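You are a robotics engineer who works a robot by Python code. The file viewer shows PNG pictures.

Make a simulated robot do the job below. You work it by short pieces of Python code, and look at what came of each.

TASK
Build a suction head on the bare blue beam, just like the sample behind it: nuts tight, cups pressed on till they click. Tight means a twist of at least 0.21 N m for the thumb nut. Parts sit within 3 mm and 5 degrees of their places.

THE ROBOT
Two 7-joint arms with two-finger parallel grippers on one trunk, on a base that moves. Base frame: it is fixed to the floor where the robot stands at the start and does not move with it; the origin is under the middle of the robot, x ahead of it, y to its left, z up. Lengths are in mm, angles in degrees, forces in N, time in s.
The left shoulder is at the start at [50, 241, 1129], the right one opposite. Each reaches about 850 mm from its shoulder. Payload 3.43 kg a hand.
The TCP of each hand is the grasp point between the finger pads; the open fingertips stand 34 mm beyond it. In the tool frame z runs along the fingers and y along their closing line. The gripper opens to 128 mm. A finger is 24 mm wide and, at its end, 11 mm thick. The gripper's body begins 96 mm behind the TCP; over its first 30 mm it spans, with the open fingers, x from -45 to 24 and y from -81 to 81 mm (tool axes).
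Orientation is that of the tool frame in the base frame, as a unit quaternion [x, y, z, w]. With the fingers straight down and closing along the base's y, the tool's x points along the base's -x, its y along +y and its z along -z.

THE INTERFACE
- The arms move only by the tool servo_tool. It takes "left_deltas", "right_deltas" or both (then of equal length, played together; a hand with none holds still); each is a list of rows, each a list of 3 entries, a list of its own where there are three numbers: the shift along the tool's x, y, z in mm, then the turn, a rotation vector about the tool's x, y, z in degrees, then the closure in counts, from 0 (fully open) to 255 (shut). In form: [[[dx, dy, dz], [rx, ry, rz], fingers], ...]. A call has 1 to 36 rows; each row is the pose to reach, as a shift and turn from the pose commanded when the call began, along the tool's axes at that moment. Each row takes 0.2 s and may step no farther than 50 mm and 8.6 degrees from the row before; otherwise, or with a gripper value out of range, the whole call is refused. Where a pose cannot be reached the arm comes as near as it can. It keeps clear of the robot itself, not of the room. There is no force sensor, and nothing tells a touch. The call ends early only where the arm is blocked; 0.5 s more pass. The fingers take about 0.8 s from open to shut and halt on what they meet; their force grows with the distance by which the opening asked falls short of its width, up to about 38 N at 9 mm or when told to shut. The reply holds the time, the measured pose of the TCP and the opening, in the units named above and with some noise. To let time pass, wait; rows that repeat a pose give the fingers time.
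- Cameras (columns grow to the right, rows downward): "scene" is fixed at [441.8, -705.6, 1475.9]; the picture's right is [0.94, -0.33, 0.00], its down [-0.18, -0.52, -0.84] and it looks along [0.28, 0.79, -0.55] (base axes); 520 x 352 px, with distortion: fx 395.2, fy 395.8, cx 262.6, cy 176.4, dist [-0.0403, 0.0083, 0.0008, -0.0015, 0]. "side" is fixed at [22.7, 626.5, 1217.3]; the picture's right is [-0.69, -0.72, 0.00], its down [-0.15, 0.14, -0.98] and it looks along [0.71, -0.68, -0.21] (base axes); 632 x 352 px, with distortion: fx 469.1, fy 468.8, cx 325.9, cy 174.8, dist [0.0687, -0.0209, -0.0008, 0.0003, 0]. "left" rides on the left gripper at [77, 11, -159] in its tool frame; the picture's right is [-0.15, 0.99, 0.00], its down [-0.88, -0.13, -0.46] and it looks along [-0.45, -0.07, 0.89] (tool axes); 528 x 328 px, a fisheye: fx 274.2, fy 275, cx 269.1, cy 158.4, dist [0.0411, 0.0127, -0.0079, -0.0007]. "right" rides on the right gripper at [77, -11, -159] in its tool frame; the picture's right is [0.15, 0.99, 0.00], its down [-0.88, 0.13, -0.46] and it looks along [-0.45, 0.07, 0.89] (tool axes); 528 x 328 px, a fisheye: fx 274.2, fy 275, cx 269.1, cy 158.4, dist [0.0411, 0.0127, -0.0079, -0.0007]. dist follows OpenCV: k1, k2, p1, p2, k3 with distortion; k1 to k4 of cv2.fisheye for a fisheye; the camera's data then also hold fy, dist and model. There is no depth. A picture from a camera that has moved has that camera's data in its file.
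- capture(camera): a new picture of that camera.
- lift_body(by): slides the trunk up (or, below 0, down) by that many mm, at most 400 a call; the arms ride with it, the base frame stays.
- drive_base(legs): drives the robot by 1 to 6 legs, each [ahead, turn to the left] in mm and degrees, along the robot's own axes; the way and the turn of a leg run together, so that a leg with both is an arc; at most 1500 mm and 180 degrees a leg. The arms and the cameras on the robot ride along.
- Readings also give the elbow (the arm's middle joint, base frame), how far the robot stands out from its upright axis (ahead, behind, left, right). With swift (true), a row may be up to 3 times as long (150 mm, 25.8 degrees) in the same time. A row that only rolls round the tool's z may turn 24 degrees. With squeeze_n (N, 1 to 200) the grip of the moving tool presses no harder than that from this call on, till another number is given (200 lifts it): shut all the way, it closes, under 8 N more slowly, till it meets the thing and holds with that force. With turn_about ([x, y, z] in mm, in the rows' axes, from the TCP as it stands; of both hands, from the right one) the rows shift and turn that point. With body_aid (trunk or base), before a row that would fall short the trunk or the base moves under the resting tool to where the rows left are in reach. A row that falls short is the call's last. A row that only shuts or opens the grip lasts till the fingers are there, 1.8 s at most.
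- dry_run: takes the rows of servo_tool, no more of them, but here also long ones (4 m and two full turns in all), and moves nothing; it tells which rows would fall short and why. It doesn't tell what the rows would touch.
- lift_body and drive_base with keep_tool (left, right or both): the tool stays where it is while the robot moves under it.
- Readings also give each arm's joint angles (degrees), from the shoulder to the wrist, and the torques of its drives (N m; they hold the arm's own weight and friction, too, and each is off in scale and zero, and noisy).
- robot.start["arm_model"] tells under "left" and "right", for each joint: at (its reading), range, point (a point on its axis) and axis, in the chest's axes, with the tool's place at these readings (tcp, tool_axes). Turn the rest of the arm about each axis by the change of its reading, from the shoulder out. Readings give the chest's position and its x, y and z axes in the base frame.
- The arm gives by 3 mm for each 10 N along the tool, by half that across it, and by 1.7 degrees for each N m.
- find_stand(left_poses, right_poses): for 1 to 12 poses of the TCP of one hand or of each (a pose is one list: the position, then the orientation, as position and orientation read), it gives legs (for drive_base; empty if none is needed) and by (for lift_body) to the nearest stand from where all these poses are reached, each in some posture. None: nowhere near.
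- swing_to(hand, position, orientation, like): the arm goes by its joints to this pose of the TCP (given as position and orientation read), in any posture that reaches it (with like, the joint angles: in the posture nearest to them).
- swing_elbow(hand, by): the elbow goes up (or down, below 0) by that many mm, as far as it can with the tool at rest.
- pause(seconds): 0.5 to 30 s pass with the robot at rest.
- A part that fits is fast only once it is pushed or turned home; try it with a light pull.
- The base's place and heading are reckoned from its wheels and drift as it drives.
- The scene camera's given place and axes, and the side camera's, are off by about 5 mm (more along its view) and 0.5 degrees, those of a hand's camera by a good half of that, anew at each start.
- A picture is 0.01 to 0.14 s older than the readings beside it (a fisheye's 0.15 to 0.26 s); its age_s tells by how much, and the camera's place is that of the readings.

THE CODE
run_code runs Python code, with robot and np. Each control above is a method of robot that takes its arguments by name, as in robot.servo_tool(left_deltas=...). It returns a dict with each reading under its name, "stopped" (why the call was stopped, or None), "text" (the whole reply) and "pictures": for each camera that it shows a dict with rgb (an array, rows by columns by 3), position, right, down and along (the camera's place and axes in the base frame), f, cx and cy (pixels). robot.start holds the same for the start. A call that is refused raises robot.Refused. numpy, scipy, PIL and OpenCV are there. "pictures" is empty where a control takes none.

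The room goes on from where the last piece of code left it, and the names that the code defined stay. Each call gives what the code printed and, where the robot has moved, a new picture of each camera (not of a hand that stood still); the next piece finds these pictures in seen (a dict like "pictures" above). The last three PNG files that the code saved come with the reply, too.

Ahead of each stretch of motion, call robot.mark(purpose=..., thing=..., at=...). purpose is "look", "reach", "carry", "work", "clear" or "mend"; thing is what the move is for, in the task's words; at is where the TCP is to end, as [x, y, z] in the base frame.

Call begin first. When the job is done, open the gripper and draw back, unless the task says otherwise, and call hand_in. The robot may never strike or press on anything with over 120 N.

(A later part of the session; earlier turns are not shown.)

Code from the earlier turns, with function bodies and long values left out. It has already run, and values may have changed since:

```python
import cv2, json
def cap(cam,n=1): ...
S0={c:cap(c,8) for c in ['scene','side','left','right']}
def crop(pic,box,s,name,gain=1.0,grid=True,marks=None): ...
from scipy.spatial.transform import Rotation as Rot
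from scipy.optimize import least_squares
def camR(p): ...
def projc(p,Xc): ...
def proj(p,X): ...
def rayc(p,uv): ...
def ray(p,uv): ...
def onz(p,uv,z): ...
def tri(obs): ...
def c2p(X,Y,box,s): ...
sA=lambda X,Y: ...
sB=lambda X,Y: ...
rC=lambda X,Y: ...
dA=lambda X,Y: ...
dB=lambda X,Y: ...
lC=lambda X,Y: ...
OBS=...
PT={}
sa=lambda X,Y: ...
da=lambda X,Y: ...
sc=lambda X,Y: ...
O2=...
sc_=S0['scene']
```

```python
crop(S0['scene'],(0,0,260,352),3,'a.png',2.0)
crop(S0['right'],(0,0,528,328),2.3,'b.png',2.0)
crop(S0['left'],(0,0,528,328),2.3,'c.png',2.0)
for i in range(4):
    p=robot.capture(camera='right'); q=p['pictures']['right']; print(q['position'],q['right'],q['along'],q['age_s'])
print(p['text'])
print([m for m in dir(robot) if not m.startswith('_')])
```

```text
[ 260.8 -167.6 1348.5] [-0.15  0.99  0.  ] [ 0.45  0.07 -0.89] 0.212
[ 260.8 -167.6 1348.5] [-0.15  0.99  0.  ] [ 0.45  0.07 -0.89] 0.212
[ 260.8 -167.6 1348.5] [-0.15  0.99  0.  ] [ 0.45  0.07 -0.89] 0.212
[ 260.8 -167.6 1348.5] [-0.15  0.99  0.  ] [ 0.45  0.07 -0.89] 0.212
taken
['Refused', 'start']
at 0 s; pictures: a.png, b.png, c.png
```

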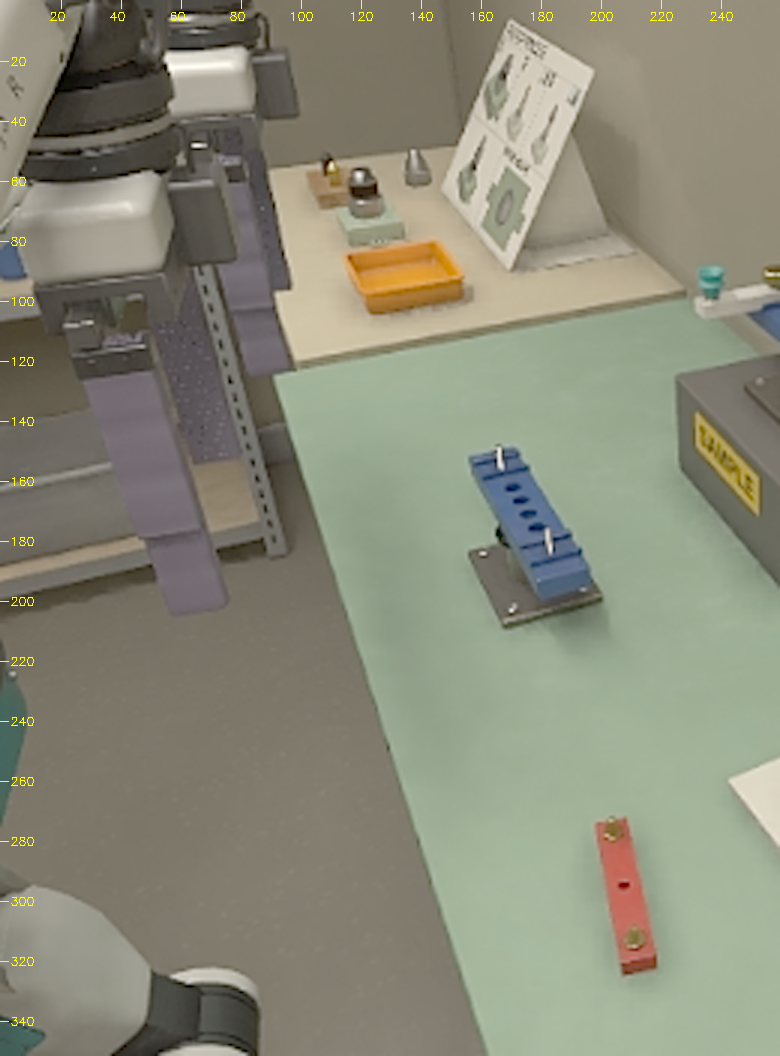

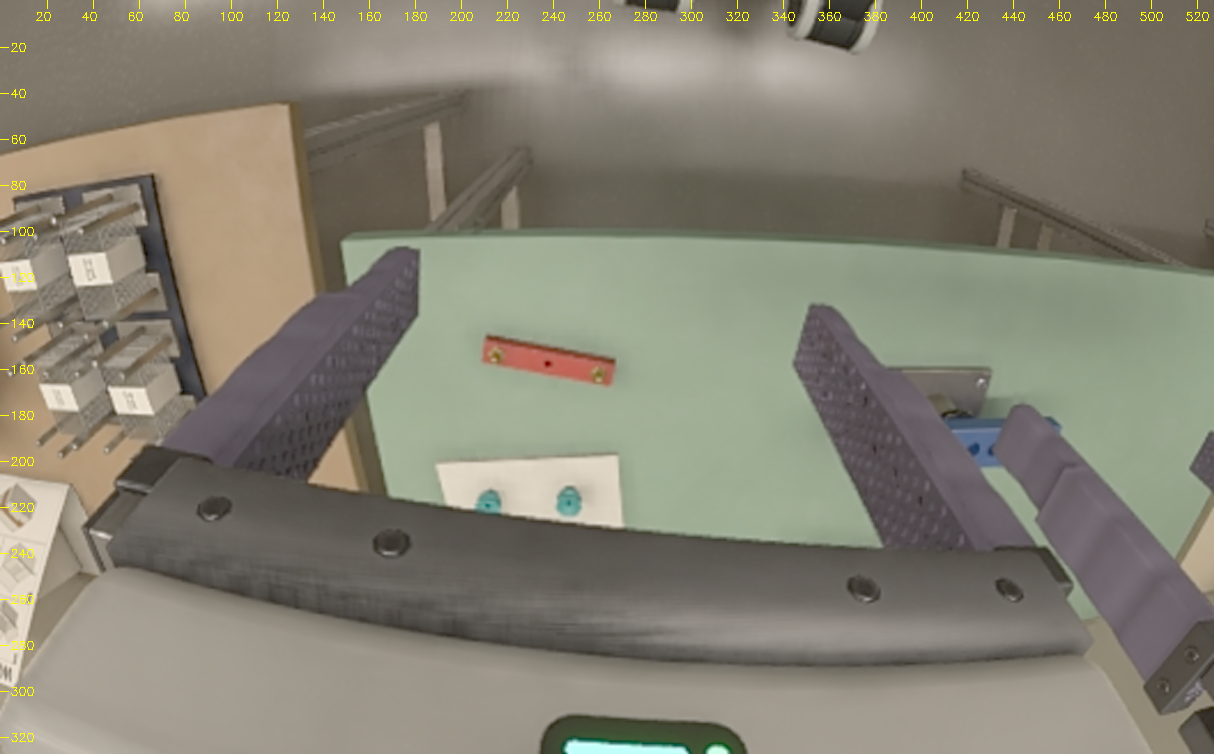

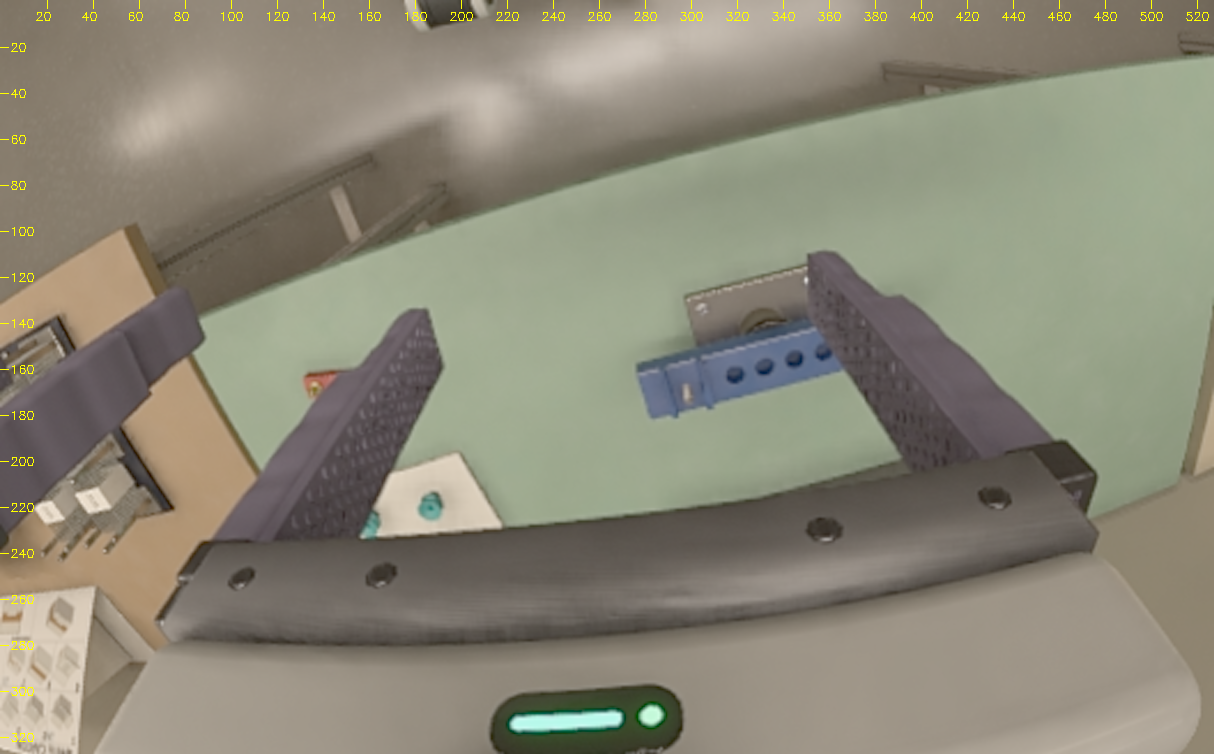

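```python
AM=robot.start['arm_model']
def Rz(a): return Rot.from_euler('z',a,degrees=True).as_matrix()
def Ry(a): return Rot.from_euler('y',a,degrees=True).as_matrix()
def Rx(a): return Rot.from_euler('x',a,degrees=True).as_matrix()
RD=np.diag([-1.,1,-1])
def ori(yaw,lean=0): # lean>0: fingers point forward (away from camera side), hand leans back to the camera side
    return Rz(yaw)@Ry(-lean)@RD
def quat(R): return Rot.from_matrix(R).as_quat().tolist()
def fk(h,q,full=False):
    m=AM[h]; R=np.eye(3); t=np.zeros(3); pts=[];axs=[]
    for i in range(7):
        a=np.array(m['axis'][i]); a=a/np.linalg.norm(a); p=np.array(m['point'][i])
        pts.append(R@p+t); axs.append(R@a)
        Ri=Rot.from_rotvec(a*np.radians(q[i]-m['at'][i])).as_matrix()
        t=t+R@(p-Ri@p); R=R@Ri
    P_=R@np.array(m['tcp'])+t; Rt=R@np.array(m['tool_axes']).T
    return (P_,Rt,pts,axs) if full else (P_,Rt)
def ik(h,p,R,q0):
    rg=np.array(AM[h]['range'],float); q0=np.clip(np.array(q0,float),rg[:,0]+1.01,rg[:,1]-1.01)
    def f(q):
        P_,Rt=fk(h,q); return np.r_[P_-p,300*Rot.from_matrix(Rt@R.T).as_rotvec(),0.01*(q-q0)]
    s=least_squares(f,q0,bounds=(rg[:,0]+1,rg[:,1]-1),max_nfev=60)
    return s.x,np.linalg.norm(s.fun[:6])
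poses={'red':([514,-189,892],ori(86)),'studR':([526,110,970],ori(7.4)),'studRhi':([526,110,1030],ori(7.4)),'studL':([505,264,970],ori(7.4)),'studLhi':([505,264,1030],ori(7.4)),
'barb':([907,-117,903],ori(7.4,20)),'white2':([830,-30,892],ori(97)),'nut1':([797,-140,900],ori(7)),'nut2':([791,-218,900],ori(7)),'cup1':([656,-154,900],ori(7)),'cupWF':([572,273,1030],ori(7)),'cupRN':([481,104,1020],ori(7))}
print(ori(7.4,20)[:,2])
r=robot.find_stand(right_poses=[list(map(float,p))+quat(R) for p,R in poses.values()]); print(r['text'])
for px in [(8.5,247),(6,228),(2,270)]:
    v=ray(S0['scene'],px)[0]; 
    print([ (S0['scene']['position']+v*(y-S0['scene']['position'][1])/v[1]).round(0) for y in (-80,0,80)])
print('wheel',onz(S0['scene'],(86,335),100), onz(S0['right'],(368,22),60), onz(S0['right'],(285,4),60),'legs',onz(S0['right'],[(228,66),(421,77)],0))
qs=robot.start['right_joint angles']
for (bx,by,hd,dz) in [(190,0,0,0),(186,33,20,0),(170,45,30,0),(200,26,15,0)]:
    print(bx,by,hd,dz)
    for k,(p,R) in poses.items():
        pc=Rz(-hd)@(np.array(p)-np.array([bx,by,1129+dz])); q,e=ik('right',pc,Rz(-hd)@R,qs)
        w=pc-236*(Rz(-hd)@R)[:,2]
        print('  ',k,q.round(0),round(e,1),round(np.linalg.norm(w-np.array([50,-241,0]))))
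```

```text
[ 0.34  0.04 -0.94]
legs: [[0.0, 26.6], [167.7, 0.0], [0.0, 33.4]]
by: -100.0
[array([189., -80., 997.]), array([157.,   0., 936.]), array([125.,  80., 874.])]
[array([ 199.,  -80., 1038.]), array([167.,   0., 982.]), array([136.,  80., 926.])]
[array([163., -80., 949.]), array([127.,   0., 881.]), array([ 92.,  80., 814.])]
wheel [ 99.14 427.33 100.  ] [149.34 277.62  60.  ] [ 146.65 -113.13   60.  ] legs [[ 473.18 -338.95    0.  ]
 [ 345.05  663.79    0.  ]]
190 0 0 0
   red [ 97.  54. -98. 133.  91. -86.  -7.] 0.0 279
   studR [108.  -6. -93.  90. 108. -86.  87.] 0.0 459
   studRhi [114.  -6. -89.  86. 114. -91.  85.] 0.0 473
   studL [106. -22. -90.  73. 105. -82.  87.] 55.0 575
   studLhi [117. -22. -90.  69. 117. -83.  84.] 55.3 587
   barb [  93.    4. -103.   32.   95.  -67.   21.] 0.0 598
   white2 [ 90. -16. -91.   8.  91. -88. -73.] 12.0 627
   nut1 [  95.   15. -100.   52.   99.  -86.   29.] 0.0 566
   nut2 [  95.   26. -100.   59.   98.  -86.   25.] 0.0 552
   cup1 [ 97.  36. -98.  99.  95. -85.  55.] 0.0 425
   cupWF [112. -22. -90.  60. 112. -85.  76.] 68.4 627
   cupRN [115.  -5. -88.  96. 115. -87.  93.] 0.0 440
186 33 20 0
   red [ 106.   93. -106.  143.   92.  -91.  -16.] 25.8 199
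   studR [107.  23. -93. 114. 106. -87. 103.] 0.0 364
   studRhi [114.  23. -89. 110. 114. -92. 101.] 0.0 381
   studL [108.  -6. -95.  82. 109. -86.  99.] 0.0 486
   studLhi [114.  -6. -92.  78. 114. -91.  97.] 0.0 499
   barb [  97.   50. -103.   73.   84.  -68.   38.] 0.0 514
   white2 [ 95.  36. -99.  65.  96. -86. -48.] 0.0 535
   nut1 [  98.   56. -101.   83.   95.  -87.   40.] 0.0 483
   nut2 [  99.   66. -102.   85.   94.  -87.   31.] 0.0 477
   cup1 [ 101.   74. -101.  120.   92.  -88.   58.] 0.0 341
   cupWF [111.  -7. -93.  65. 112. -94.  85.] 0.0 535
   cupRN [116.  21. -89. 118. 116. -88. 109.] 0.0 350
170 45 30 0
   red [100. 115. -98. 143.  92. -95. -27.] 35.2 187
   studR [108.  39. -93. 124. 106. -89. 107.] 0.0 324
   studRhi [115.  38. -90. 119. 115. -94. 105.] 0.0 343
   studL [107.  10. -95.  94. 107. -87. 106.] 0.0 444
   studLhi [113.   9. -92.  90. 113. -91. 104.] 0.0 459
   barb [  99.   67. -103.   80.   82.  -69.   37.] 0.0 493
   white2 [  96.   54. -100.   75.   95.  -86.  -47.] 0.0 508
   nut1 [ 101.   73. -102.   89.   93.  -88.   38.] 0.0 463
   nut2 [ 102.   83. -102.   89.   91.  -90.   28.] 0.0 464
   cup1 [ 103.   93. -102.  124.   90.  -92.   54.] 0.0 323
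   cupWF [111.  10. -94.  79. 110. -94.  92.] 0.0 495
   cupRN [116.  35. -89. 126. 117. -90. 114.] 0.0 311
200 26 15 0
   red [ 108.   82. -109.  143.   93.  -88.  -11.] 22.3 203
   studR [108.  15. -92. 111. 107. -86. 102.] 0.0 380
   studRhi [114.  15. -89. 107. 115. -91.  99.] 0.0 397
   studL [109. -14. -95.  77. 110. -85.  96.] 0.0 503
   studLhi [115. -14. -91.  72. 115. -91.  94.] 0.0 516
   barb [  95.   42. -100.   71.   84.  -69.   39.] 0.0 521
   white2 [ 94.  27. -99.  62.  96. -86. -48.] 0.0 545
   nut1 [  98.   48. -100.   81.   96.  -86.   40.] 0.0 489
   nut2 [  98.   59. -101.   84.   95.  -87.   33.] 0.0 481
   cup1 [ 100.   66. -100.  118.   93.  -87.   60.] 0.0 348
   cupWF [112. -15. -93.  58. 113. -94.  82.] 0.0 552
   cupRN [116.  14. -88. 114. 116. -87. 108.] 0.0 366
at 0 s; pictures: scene, side
```

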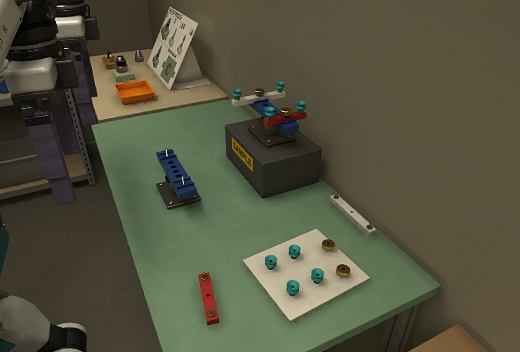

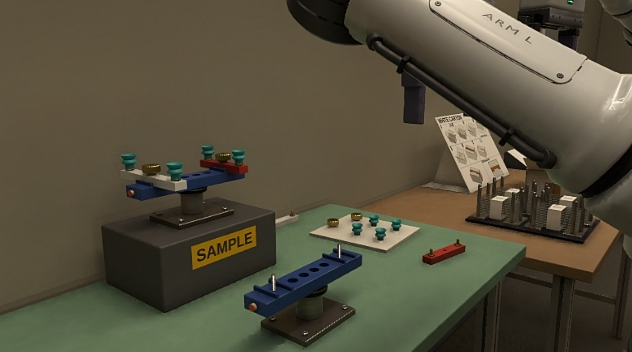

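```python
for (bx,by,hd,dz) in [(141,27.5,22,0),(150,26,20,0),(136,30,25,0)]:
    print(bx,by,hd,dz)
    for k,(p,R) in poses.items():
        pc=Rz(-hd)@(np.array(p)-np.array([bx,by,1129+dz])); q,e=ik('right',pc,Rz(-hd)@R,qs)
        w=pc-236*(Rz(-hd)@R)[:,2]
        print('  ',k,q.round(0),round(e,1),round(np.linalg.norm(w-np.array([50,-241,0]))), fk('right',q,True)[2][3].round(0))
ql=robot.start['left_joint angles']
for p,yw in [((370,390,63),20),((380,380,30),30),((330,400,20),30)]:
    q,e=ik('left',np.array(p,float),ori(yw),ql); print(q,e,fk('left',q,True)[2][3])
r=robot.dry_run(left_deltas=[[[-10,310,20],[0,0,-20],0]]); print(r['text'])
```

```text
141 27.5 22 0
   red [ 103.   94. -103.  142.   90.  -91.  -16.] 0.0 237 [  51. -552.   -4.]
   studR [106.  27. -94. 109. 105. -89.  96.] 0.0 387 [ 325. -362.   78.]
   studRhi [112.  26. -90. 105. 112. -94.  94.] 0.0 404 [ 316. -358.  109.]
   studL [106.  -3. -96.  77. 107. -87.  93.] 0.0 502 [ 347. -207.   85.]
   studLhi [112.  -3. -93.  73. 112. -93.  91.] 0.0 515 [ 336. -203.  115.]
   barb [  96.   45. -102.   59.   88.  -67.   30.] 0.0 552 [ 282. -447.   19.]
   white2 [ 93.  31. -97.  49.  95. -88. -57.] 0.0 572 [ 326. -384.   10.]
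   nut1 [  97.   52. -100.   71.   96.  -87.   33.] 0.0 521 [ 254. -474.   21.]
   nut2 [  97.   62. -100.   73.   94.  -88.   25.] 0.0 515 [ 212. -505.   17.]
   cup1 [ 101.   72. -101.  111.   93.  -88.   53.] 0.0 379 [ 161. -531.   17.]
   cupWF [110.  -6. -95.  57. 110. -95.  78.] 0.0 555 [ 339. -190.  102.]
   cupRN [113.  25. -90. 113. 113. -91. 103.] 0.0 370 [ 315. -355.  114.]
150 26 20 0
   red [ 102.   90. -102.  142.   90.  -90.  -14.] 0.0 235 [  69. -551.   -0.]
   studR [106.  23. -93. 108. 105. -88.  97.] 0.0 391 [ 331. -346.   81.]
   studRhi [113.  23. -90. 104. 112. -93.  94.] 0.0 407 [ 321. -343.  113.]
   studL [107.  -6. -96.  75. 108. -87.  93.] 0.0 507 [ 344. -190.   86.]
   studLhi [113.  -7. -93.  71. 113. -92.  90.] 0.0 519 [ 333. -186.  116.]
   barb [  96.   43. -103.   59.   88.  -67.   31.] 0.0 550 [ 290. -437.   20.]
   white2 [ 93.  28. -97.  49.  96. -87. -57.] 0.0 572 [ 332. -371.   12.]
   nut1 [  97.   50. -101.   71.   96.  -86.   34.] 0.0 519 [ 264. -465.   24.]
   nut2 [ 97.  60. -99.  73.  94. -88.  26.] 0.0 513 [ 223. -499.   18.]
   cup1 [ 100.   70. -101.  111.   93.  -88.   54.] 0.0 378 [ 175. -525.   19.]
   cupWF [110.  -9. -94.  55. 111. -95.  77.] 0.0 559 [ 335. -173.  103.]
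   cupRN [114.  22. -90. 112. 114. -90. 103.] 0.0 373 [ 320. -340.  118.]
136 30 25 0
   red [ 103.  100. -103.  143.   89.  -92.  -18.] 0.0 232 [  19. -550.  -12.]
   studR [106.  31. -94. 111. 105. -89.  97.] 0.0 377 [ 315. -384.   76.]
   studRhi [113.  30. -90. 107. 112. -94.  96.] 0.0 393 [ 307. -380.  106.]
   studL [106.   2. -96.  81. 107. -88.  95.] 0.0 491 [ 349. -232.   84.]
   studLhi [112.   1. -93.  76. 112. -93.  93.] 0.0 504 [ 338. -228.  115.]
   barb [  96.   50. -103.   61.   88.  -67.   30.] 0.0 545 [ 262. -468.   19.]
   white2 [ 94.  37. -98.  53.  96. -87. -56.] 0.0 564 [ 310. -411.   13.]
   nut1 [  98.   57. -101.   73.   95.  -87.   33.] 0.0 515 [ 233. -492.   21.]
   nut2 [  99.   67. -102.   74.   95.  -88.   25.] 0.0 510 [ 189. -518.   19.]
   cup1 [ 101.   78. -101.  112.   92.  -89.   52.] 0.0 373 [ 135. -540.   13.]
   cupWF [110.  -0. -95.  62. 110. -95.  80.] 0.0 544 [ 342. -219.  103.]
   cupRN [113.  30. -90. 116. 113. -92. 104.] 0.0 359 [ 307. -377.  111.]
[ 161.18   57.21 -130.2    89.19  123.69 -114.     46.08] 0.004176823391320167 [120.55 493.54 166.86]
[ 149.59   61.74 -117.87   93.82  118.53 -114.     61.42] 0.003246839373877426 [140.27 505.86 135.27]
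[ 168.77   67.88 -135.18  102.96  121.15 -114.     60.7 ] 0.005861428296495724 [ 89.22 523.06 124.55]
every row is in reach
at 0 s; pictures: scene, side
```

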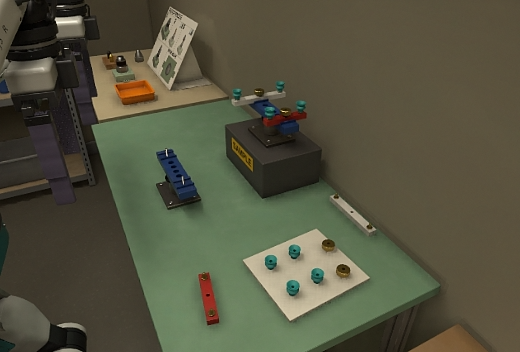

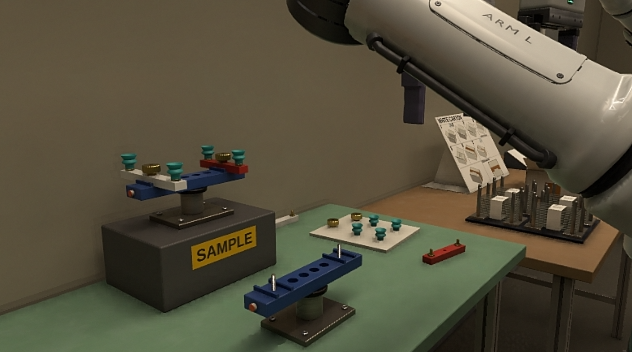

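```python
from scipy.spatial.transform import Slerp
def cnt(w): return int(np.clip(round(255*(1-w/128.)),0,255))
st=robot.start
CMD={h:[np.array(st[h+'_position'],float),RD.copy(),0] for h in('left','right')}
LOG=[]; LAST=dict(st)
def rd(r,h='right'): return np.array(r[h+'_position'],float),Rot.from_quat(r[h+'_orientation']).as_matrix()
def yawof(R): return np.degrees(np.arctan2(-R[1,0],-R[0,0]))
def show(r,h='right'):
    p,R=rd(r,h); c=CMD[h]
    print('t',r['time_s'],h,'pos',p,'err',p-c[0],'rot err',np.degrees(Rot.from_matrix(R@c[1].T).as_rotvec()),'w',r[h+'_grip_width'],'stopped',r['stopped'])
    print('   q',r[h+'_joint angles'],'tau',r[h+'_joint torques'])
def path(h,wps,v=42.,w=7.6,n=None,blend=0.0,ease=True):
    """wps: list of (pos,R,grip); returns list of absolute poses, eased, corners rounded"""
    P_=[CMD[h][0]]+[np.array(x[0],float) for x in wps]; Rs=[CMD[h][1]]+[x[1] for x in wps]; G=[CMD[h][2]]+[x[2] for x in wps]
    s=[0]
    for i in range(1,len(P_)):
        s.append(s[-1]+max(np.linalg.norm(P_[i]-P_[i-1])/v,np.degrees(Rot.from_matrix(Rs[i]@Rs[i-1].T).magnitude())/w,1e-3))
    s=np.array(s); T=s[-1]; P_=np.array(P_); sl=Slerp(s,Rot.from_matrix(np.array(Rs)))
    ramp=min(2.0,T) if ease else 1e-6
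    N=max(1,int(np.ceil(T+ramp-1e-5))) if n is None else n
    tt=np.linspace(0,T+ramp,N+1)[1:]
    def S(t):
        if t<ramp: return t*t/(2*ramp)
        if t>T: return T-(T+ramp-t)**2/(2*ramp)
        return t-ramp/2
    out=[]
    for t in tt:
        u=min(max(S(t),0),T); b=min(blend,u,T-u)
        us=np.linspace(u-b,u+b,9)
        p=np.array([np.interp(us,s,P_[:,k]).mean() for k in range(3)])
        out.append((p,sl(u).as_matrix(),int(round(np.interp(u,s,G)))))
    return out
def rows(h,ps):
    p0,R0,_=CMD[h]
    return [[(R0.T@(p-p0)).tolist(),np.degrees(Rot.from_matrix(R0.T@R).as_rotvec()).tolist(),int(g)] for p,R,g in ps]
def play(right=None,left=None,dry=False,quiet=False,**kw):
    global LAST
    a={}
    if right and left:
        n=max(len(right),len(left)); right=right+[right[-1]]*(n-len(right)); left=left+[left[-1]]*(n-len(left))
    if right: a['right_deltas']=rows('right',right)
    if left: a['left_deltas']=rows('left',left)
    if dry:
        print(robot.dry_run(**a)['text']); return
    r=robot.servo_tool(**a,**kw)
    for h,ps in(('right',right),('left',left)):
        if ps: CMD[h]=[np.array(ps[-1][0],float),ps[-1][1],ps[-1][2]]
    LAST=r; LOG.append(({k:v for k,v in r.items() if k!='pictures'},[CMD['right'][0].copy(),CMD['right'][1].copy(),CMD['right'][2]]))
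    if not quiet or r['stopped']:
        for h,ps in(('right',right),('left',left)):
            if ps: show(r,h)
    return r
V={}
def view(name,n=6,cams=('right',)):
    for c in cams:
        p=cap(c,n); p['tcp']=rd(LAST); p['cmd']=(CMD['right'][0].copy(),CMD['right'][1].copy()); p['w']=LAST['right_grip_width']; p['q']=LAST['right_joint angles']
        V[name if c=='right' else name+'_'+c]=p
    return V[name] if 'right' in cams else p
V['start']=S0['right']; V['start']['tcp']=rd(st); V['start']['cmd']=(CMD['right'][0].copy(),RD.copy()); V['start']['w']=127.8
tgt=np.array([513.5,-188,945.])
ps=path('right',[(tgt,ori(86),cnt(50))])
print(len(ps)); play(ps,dry=True)
robot.mark(purpose='reach',thing='red bar',at=[514,-188,892])
r=play(ps); print(r['text'])
p=view('red_hover'); crop(p,(164,60,374,260),5,'a.png',1.3)
```

```text
14
every row is in reach
t 3.6 right pos [ 513.8 -187.9  944. ] err [ 0.3  0.1 -1. ] rot err [-0.08 -0.08 -0.05] w 54.7 stopped None
   q [99.4, 36.2, -94.8, 87.4, 97.4, -91.2, -35.0] tau [13.69, -0.82, 6.76, -0.67, -0.2, -0.08, -0.04]
time_s: 3.6
left_position: [363.6, 80.6, 1192.0]
left_orientation: [0.001, 1.0, 0.0, 0.0]
left_grip_width: 128.1
left_joint angles: [122.4, 22.1, -74.7, 89.3, 122.8, -115.1, 78.9]
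left_joint torques: [10.42, -0.19, 5.3, -2.14, 0.04, -0.04, 0.03]
left_elbow: [295.4, 341.9, 1291.7]
right_position: [513.8, -187.9, 944.0]
right_orientation: [-0.682, 0.732, -0.001, 0.0]
right_grip_width: 54.7
right_joint angles: [99.4, 36.2, -94.8, 87.4, 97.4, -91.2, -35.0]
right_joint torques: [13.69, -0.82, 6.76, -0.67, -0.2, -0.08, -0.04]
right_elbow: [311.2, -408.2, 1171.8]
right joints allow a turn about the tool's z of: [210.0, -130.0]
trunk travel left (down, up): [-300.0, 101.0]
robot x, y, heading: [5.2, 2.8, -0.1]
stands out: [580.0, 280.0, 406.0, 473.0]
chest position: [-0.5, -0.2, 1130.0]
chest axes: [[1.0, 0.0, 0.0], [0.0, 1.0, 0.0], [0.0, 0.0, 1.0]]
at 4 s; pictures: scene, right, side, a.png
```

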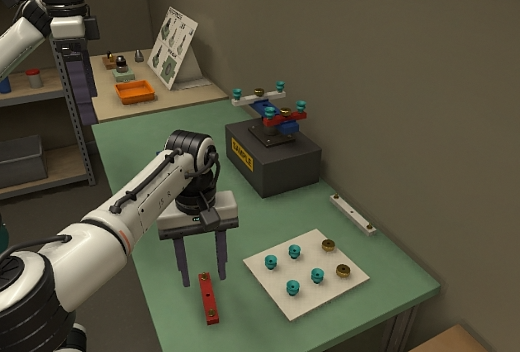

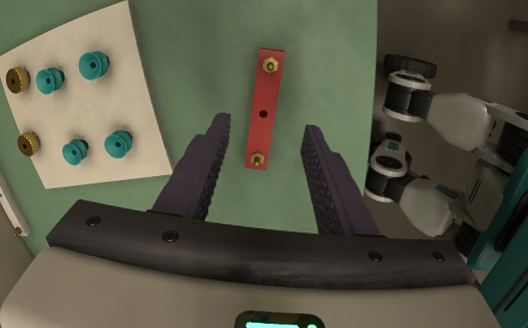

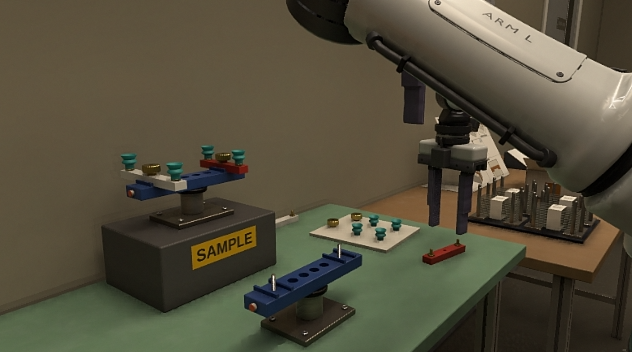

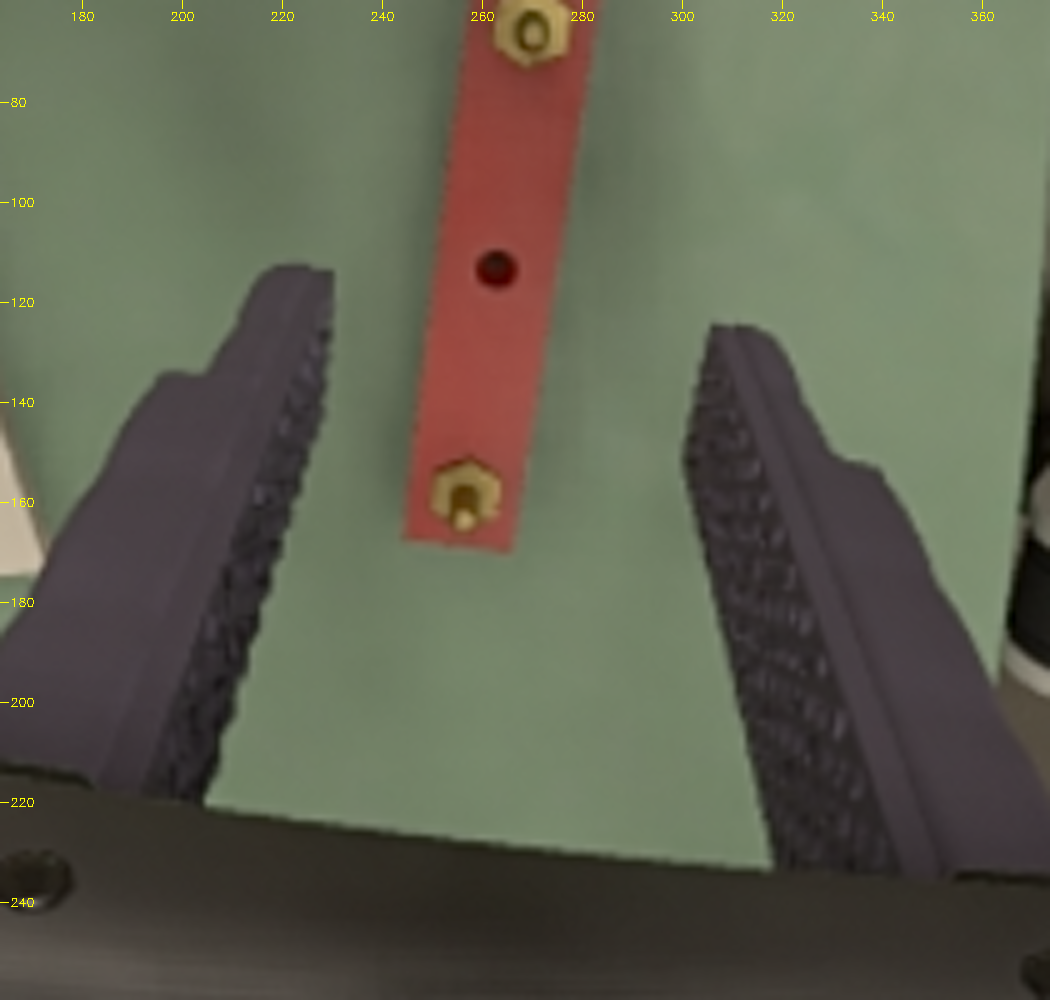

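```python
for k in V:
    p=V[k]; t,R=p['tcp']; print(k,R.T@(p['position']-t),(camR(p)@R).round(4).tolist(), p['position'])
p=V['red_hover']
crop(p,(225,38,305,178),8,'a.png',1.3)
crop(p,(0,0,180,240),5,'b.png',1.3)
crop(V['start'],(150,95,380,185),5,'c.png',1.6)
```

```text
start [  78.09  -11.3  -156.76] [[0.145, 0.9894, -0.0004], [-0.8817, 0.1291, -0.4539], [-0.449, 0.0662, 0.8911]] [ 260.8 -167.6 1348.5]
red_hover [  78.52  -10.09 -158.68] [[0.1471, 0.9891, 0.0002], [-0.8798, 0.131, -0.4568], [-0.4519, 0.067, 0.8895]] [ 518.1 -266.7 1102.8]
at 4 s; pictures: a.png, b.png, c.png
```

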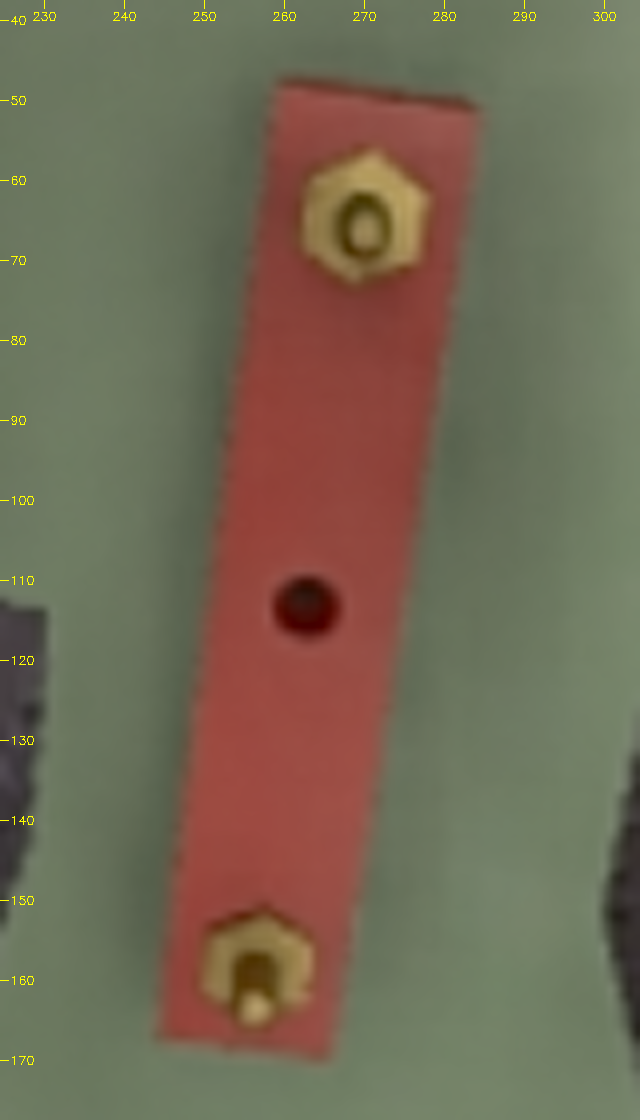

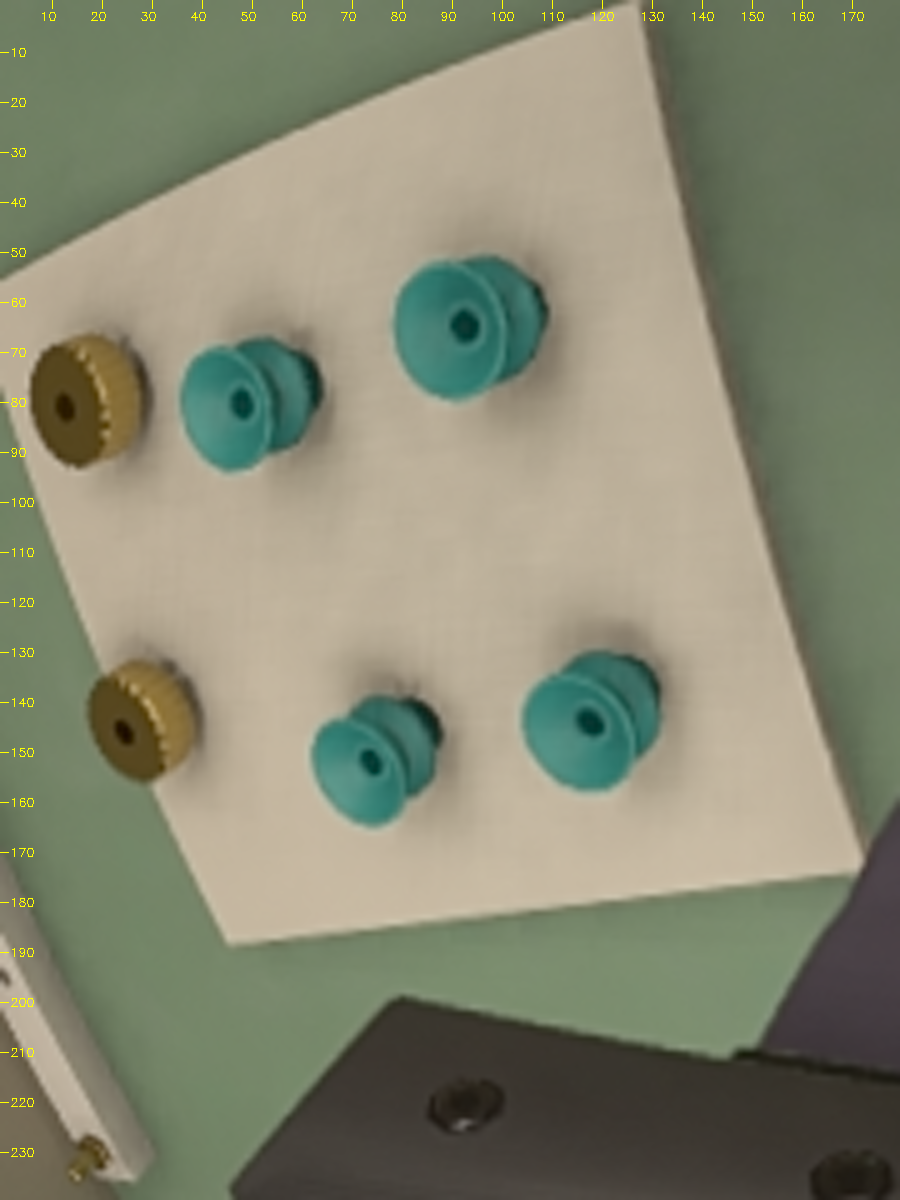

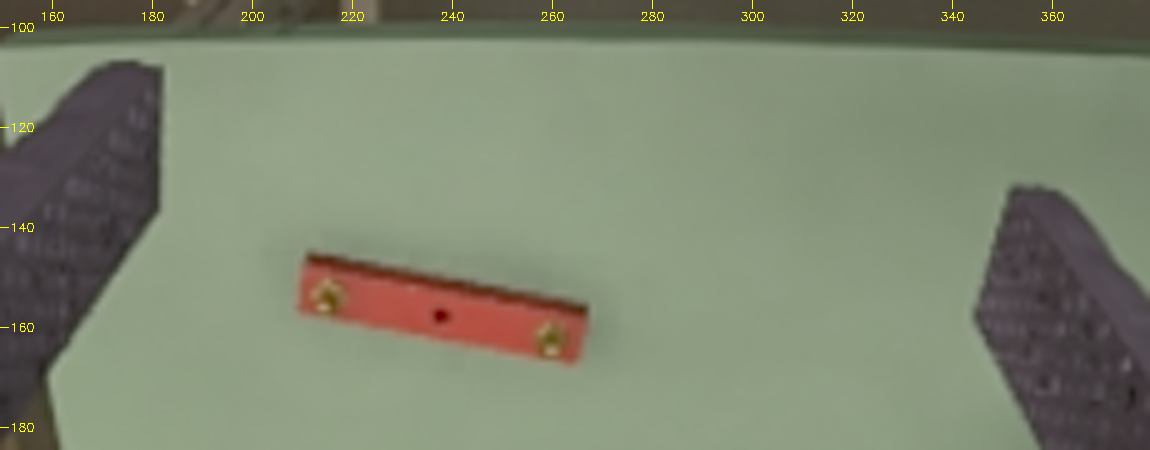

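```python
hA=lambda X,Y:c2p(X,Y,(225,38),8); hB=lambda X,Y:c2p(X,Y,(0,0),5); fS=lambda X,Y:c2p(X,Y,(150,95),5); fH=lambda X,Y:c2p(X,Y,(164,60),5)
OB={k:{('start' if c=='right' else c):uv for c,uv in o.items()} for k,o in {**OBS,**O2}.items() if k not in('cup1','cup2','cup3','cup4','tabFR')}
OB['redhole']['red_hover']=hA(307,607)
OB['matNL']['red_hover']=hB(865,871); OB['matNR']['red_hover']=hB(638,0); OB['matFL']['red_hover']=hB(229,945)
OB['nut1']['red_hover']=hB(124,732); OB['nut2']['red_hover']=hB(65,406)
OB['redbarbL']['red_hover']=hA(255,1009); OB['redbarbR']['red_hover']=hA(365,232)
OB['whitebarbL']=dict(scene=sB(712,58),red_hover=hB(73,1175))
OB['cuph1']=dict(scene=sB(251,532),start=rC(539,709),red_hover=hB(590,722))
OB['cuph2']=dict(scene=sB(405,712),start=rC(256,718),red_hover=hB(465,326))
OB['cuph3']=dict(scene=sB(417,459),red_hover=hB(371,762))
OB['cuph4']=dict(scene=sB(577,628),red_hover=hB(242,403))
OB['redc1']=dict(scene=sA(350,835),start=rC(684,304),red_hover=hA(331,1060))
OB['redc1']=dict(scene=sA(414,826),start=rC(684,304),red_hover=hA(156,1037))
OB['redc2']=dict(scene=sA(472,1097),start=rC(236,217),red_hover=hA(277,83))
FING=[(fS(162,68),[12,-63.9,34]),(fS(161,208),[-12,-63.9,34]),(fS(1011,187),[12,63.9,34]),(fS(975,315),[-12,63.9,34]),
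      (fH(333,271),[12,-27.35,34]),(fH(712,325),[12,27.35,34]),(fH(683,455),[-12,27.35,34])]
M0t=np.array([77.5,-10.8,-158.5]); M0R=np.mean([camR(V[k])@V[k]['tcp'][1] for k in V],0); u,_,vt=np.linalg.svd(M0R); M0R=u@vt
INTR=V['start']
def mk(p,pos,Rc):
    q={k:p[k] for k in('f','fy','cx','cy','dist','model')}; q['position']=np.array(pos,float); q['right'],q['down'],q['along']=Rc
    for k in('rgb','rgbf'):
        if k in p: q[k]=p[k]
    return q
rv=lambda a:Rot.from_rotvec(np.radians(a)).as_matrix()
print('nominal finger res',[(projc(INTR,(np.array(X)-M0t)@M0R.T)[0]-uv).round(1) for uv,X in FING])
def BA0(OB,hv):
    names=list(OB); fx=['scene','side','left']
    X0=[tri([((S0[c] if c in fx else V[c]),uv) for c,uv in OB[k].items()])[0] for k in names]
    def un(x):
        Mt=M0t+x[:3]; MR=M0R@rv(x[3:6]).T; C={}; i=6
        for c in fx: C[c]=mk(S0[c],S0[c]['position']+x[i:i+3],camR(S0[c])@rv(x[i+3:i+6]).T); i+=6
        for c in hv:
            t=(V[c]['tcp'][0]+V[c]['cmd'][0])/2+x[i:i+3]; R=rv(x[i+3:i+6])@V[c]['tcp'][1]; i+=6
            C[c]=mk(V[c],t+R@Mt,MR@R.T)
        return Mt,MR,C,x[i:].reshape(-1,3)
    sig=np.r_[[3]*3,[.3]*3,([4]*3+[.4]*3)*2,[3]*3+[.3]*3,([.6]*3+[.1]*3)*len(hv)]
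    def f(x):
        Mt,MR,C,X=un(x); r=[x[:len(sig)]/sig]
        for k,Xk in zip(names,X):
            for c,uv in OB[k].items(): r.append((proj(C[c],Xk)[0]-uv)/0.35)
        for uv,Xt in FING: r.append((projc(INTR,(np.array(Xt)-Mt)@MR.T)[0]-uv)/0.6)
        return np.concatenate(r)
    s=least_squares(f,np.r_[np.zeros(len(sig)),np.ravel(X0)],loss='soft_l1')
    Mt,MR,C,X=un(s.x); print(s.x[:len(sig)].reshape(-1,6)); print('rms',np.sqrt(np.mean(s.fun**2)))
    cov=np.linalg.inv(s.jac.T@s.jac); print('sd mount',np.sqrt(np.diag(cov))[:6])
    print([(projc(INTR,(np.array(Xt)-Mt)@MR.T)[0]-uv).round(1) for uv,Xt in FING])
    return Mt,MR,C,dict(zip(names,X))
Mt,MR,C0,P0=BA0(OB,['start','red_hover']); print(Mt)
for k in P0: print(k,P0[k],{c:(proj(C0[c],P0[k])[0]-uv).round(1).tolist() for c,uv in OB[k].items()})
```

```text
nominal finger res [array([4. , 0.8]), array([3.5, 2.1]), array([0.5, 0.2]), array([-0.1,  2. ]), array([3.8, 1. ]), array([0.8, 0.4]), array([0.4, 3. ])]
[[-1.98  0.28  3.45 -0.41  0.04 -0.07]
 [ 4.96  0.79 -3.47 -0.29 -0.15  0.22]
 [ 1.54 -0.05 -0.78  0.12  0.24 -0.15]
 [-0.78  3.12  0.29  0.32  0.   -0.04]
 [ 0.01  0.26 -0.03  0.05  0.    0.04]
 [-0.08 -0.42  0.1  -0.02 -0.02 -0.02]]
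rms 0.5720792937380016
sd mount [0.66 0.81 0.82 0.21 0.15 0.17]
[array([ 0.5, -0.4]), array([-0. ,  1.5]), array([ 0.1, -0.8]), array([-0.7,  1.5]), array([ 1.2, -0.2]), array([-0.4, -0.7]), array([-0.9,  2.4])]
[  75.52  -10.52 -155.05]
studL_top [508.61 260.53 947.83] {'scene': [-0.1, 0.2], 'side': [-0.1, -0.1]}
studL_bot [508.24 260.06 923.45] {'scene': [-0.1, 0.1], 'side': [-0.0, -0.0]}
studR_top [528.28 111.2  947.39] {'scene': [0.2, 0.1], 'side': [0.0, -0.2], 'left': [0.1, -0.2]}
studR_bot [527.61 111.17 923.69] {'scene': [-0.1, -0.0], 'side': [-0.1, -0.0], 'left': [-0.1, -0.1]}
h1 [513.62 221.85 924.93] {'scene': [0.0, 0.0], 'side': [-0.0, -0.0], 'left': [0.0, -0.1]}
h2 [516.46 198.19 925.02] {'scene': [-0.2, 0.1], 'side': [0.0, 0.0], 'left': [0.0, 0.2]}
h3 [519.68 174.25 924.93] {'scene': [-0.1, 0.1], 'side': [0.1, 0.0], 'left': [0.1, 0.1]}
h4 [522.87 150.57 925.23] {'scene': [-0.0, 0.1], 'side': [-0.0, -0.0], 'left': [0.0, -0.0]}
redhole [ 516.9  -188.11  860.68] {'scene': [0.1, -0.1], 'side': [-0.0, -0.1], 'start': [0.0, -0.3], 'red_hover': [-0.0, -0.0]}
matNL [ 609.57 -113.07  853.39] {'scene': [-0.0, -0.0], 'side': [-0.2, 0.0], 'start': [-0.2, 0.2], 'red_hover': [0.1, -0.0]}
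matNR [ 647.41 -289.34  853.4 ] {'scene': [-0.1, -0.0], 'side': [0.2, 0.1], 'start': [0.2, -0.4], 'red_hover': [-0.2, -0.1]}
matFL [805.22 -71.16 852.63] {'scene': [-0.1, 0.0], 'side': [-0.1, -0.1], 'red_hover': [-0.0, -0.1]}
nut1 [ 798.69 -142.98  870.66] {'scene': [-0.0, -0.0], 'side': [0.0, 0.1], 'red_hover': [-0.0, 0.0]}
nut2 [ 793.26 -221.34  870.45] {'scene': [0.0, -0.0], 'side': [0.0, -0.0], 'red_hover': [0.0, -0.0]}
redbarbL [ 519.82 -143.06  873.77] {'scene': [-0.1, 0.1], 'side': [0.1, -0.0], 'red_hover': [-0.1, 0.0]}
redbarbR [ 513.89 -232.88  873.62] {'scene': [0.1, -0.1], 'side': [0.1, 0.1], 'red_hover': [0.0, -0.0]}
whitebarbR [ 920.9  -117.07  874.25] {'scene': [-0.0, 0.1], 'side': [-0.0, -0.1]}
screwNR [492.2  134.78 859.01] {'scene': [0.1, -0.3], 'side': [0.2, 0.1], 'left': [0.0, 0.1]}
screwNL [479.55 228.15 858.63] {'scene': [0.2, -0.3], 'side': [0.1, 0.1]}
beamNR [511.68  75.31 923.18] {'scene': [-0.2, 0.2], 'side': [-0.4, -0.1], 'left': [-0.1, -0.1]}
beamNL [482.89 292.13 923.65] {'scene': [-0.0, 0.0], 'side': [-0.0, -0.0]}
cupWN [ 720.56  288.94 1076.73] {'scene': [-0.0, 0.0], 'side': [-0.0, -0.0]}
cupWF [ 854.34  306.89 1076.22] {'scene': [-0.0, 0.1], 'side': [-0.0, -0.1]}
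cupRN [ 762.31  143.19 1076.38] {'scene': [-0.0, 0.1], 'side': [-0.0, -0.1]}
cupRF [ 851.99  155.25 1076.21] {'scene': [-0.1, 0.4], 'side': [-0.1, -0.2]}
nutW [ 787.    297.87 1066.14] {'scene': [-0.0, 0.0], 'side': [-0.0, -0.0]}
nutR [ 806.94  148.6  1065.88] {'scene': [-0.0, 0.1], 'side': [-0.0, -0.1]}
Wcorner [ 710.15  275.72 1048.59] {'scene': [0.1, -0.8], 'side': [0.1, 0.2]}
Wcorner2 [ 706.41  297.62 1049.08] {'scene': [0.1, -0.5], 'side': [0.1, 0.2]}
Rcorner [ 751.29  130.22 1048.38] {'scene': [0.1, -0.4], 'side': [0.1, 0.2]}
Rcorner2 [ 748.45  152.   1048.82] {'scene': [0.1, -0.6], 'side': [0.1, 0.2]}
boxNR [726.68  89.48 954.13] {'scene': [0.0, -0.0], 'side': [0.0, 0.0]}
boxNL [693.42 334.01 954.27] {'scene': [-0.1, 0.2], 'side': [-0.0, -0.1]}
whitebarbL [905.2   18.1  871.32] {'scene': [0.0, 0.1], 'red_hover': [-0.0, 0.1]}
cuph1 [ 659.   -153.81  872.68] {'scene': [-0.0, 0.1], 'start': [0.0, 0.1], 'red_hover': [-0.0, 0.0]}
cuph2 [ 675.69 -232.28  872.86] {'scene': [-0.1, 0.0], 'start': [0.3, 0.2], 'red_hover': [0.0, -0.1]}
cuph3 [ 718.26 -140.89  872.12] {'scene': [-0.0, 0.0], 'red_hover': [-0.0, 0.0]}
cuph4 [ 734.84 -219.57  872.38] {'scene': [0.0, -0.0], 'red_hover': [0.0, -0.0]}
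redc1 [ 531.98 -131.03  860.14] {'scene': [0.0, -0.2], 'start': [0.0, -0.1], 'red_hover': [0.0, -0.1]}
redc2 [ 524.06 -246.37  860.89] {'scene': [0.2, 0.2], 'start': [-0.1, 0.2], 'red_hover': [0.1, 0.1]}
at 4 s; pictures: none, as the robot has not moved
```

```python
view('red_hover',8,('side','scene'))
t,R=V['red_hover']['tcp']; w=54.7
tips=np.array([t+R@np.array([sx*12,sy*(w/2+d),34]) for sx in(1,-1) for sy in(1,-1) for d in (0,11)])
crop(V['red_hover_side'],(415,195,485,270),14,'a.png',1.5,marks=proj(C0['side'],tips))
crop(V['red_hover_scene'],(170,245,240,310),14,'b.png',1.5,marks=proj(C0['scene'],tips))
tt=np.array([[sx*12,sy*(w/2+d),34] for sx in(1,-1) for sy in(1,-1) for d in (0,11)])
crop(V['red_hover'],(200,100,335,170),9,'c.png',1.8,marks=projc(INTR,(tt-Mt)@MR.T))
```

```text
at 4 s; pictures: a.png, b.png, c.png
```

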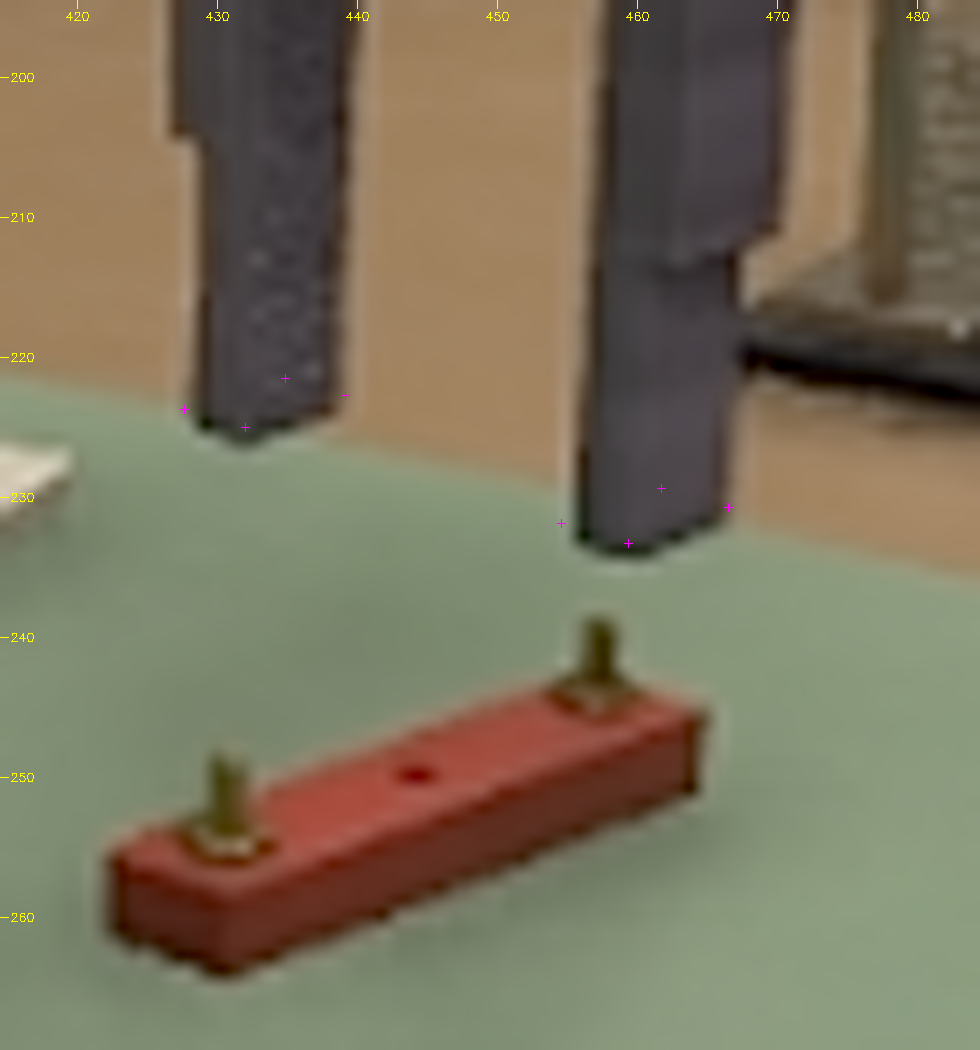

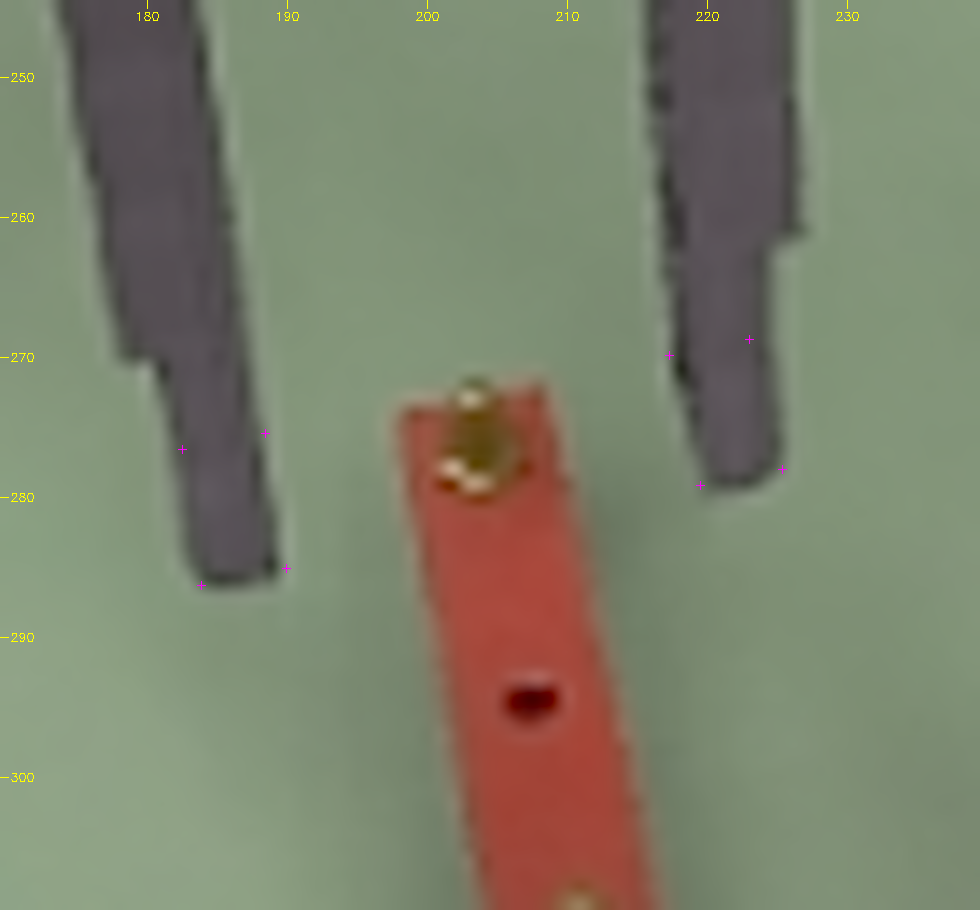

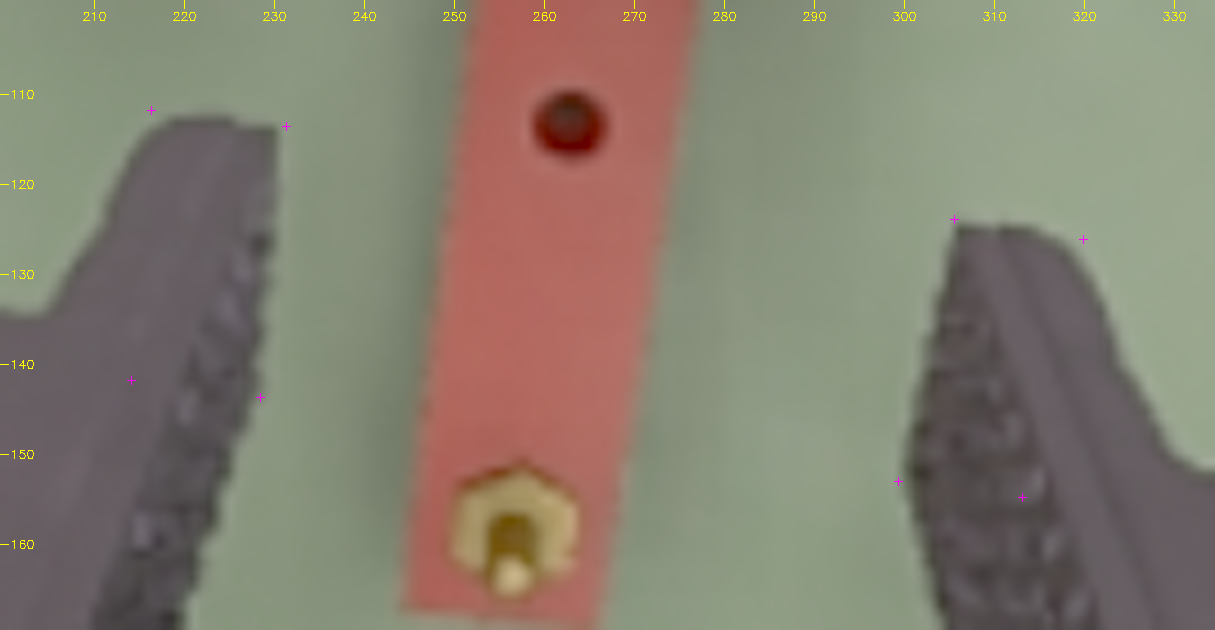

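```python
robot.mark(purpose='reach',thing='red bar',at=[516.9,-188.1,890])
ps=path('right',[([516.9,-188.1,920],ori(86.2),175),([516.9,-188.1,890],ori(86.2),185)],v=20,blend=0.5)
ps+=[(ps[-1][0],ps[-1][1],255)]
print(len(ps)); r=play(ps)
p=view('red_grip',6,('right','side')); crop(p,(200,40,340,220),6,'a.png',1.4)
crop(V['red_grip_side'],(415,215,485,275),14,'b.png',1.5)
```

```text
6
t 5.7 right pos [ 515.4 -188.5  890. ] err [-1.5 -0.4  0. ] rot err [ 0.    0.   -0.25] w 0.0 stopped None
   q [95.0, 36.0, -97.9, 87.3, 94.3, -85.3, -35.1] tau [13.95, -0.71, 6.86, -0.58, -0.15, -0.09, -0.01]
at 6 s; pictures: scene, right, side, a.png, b.png
```

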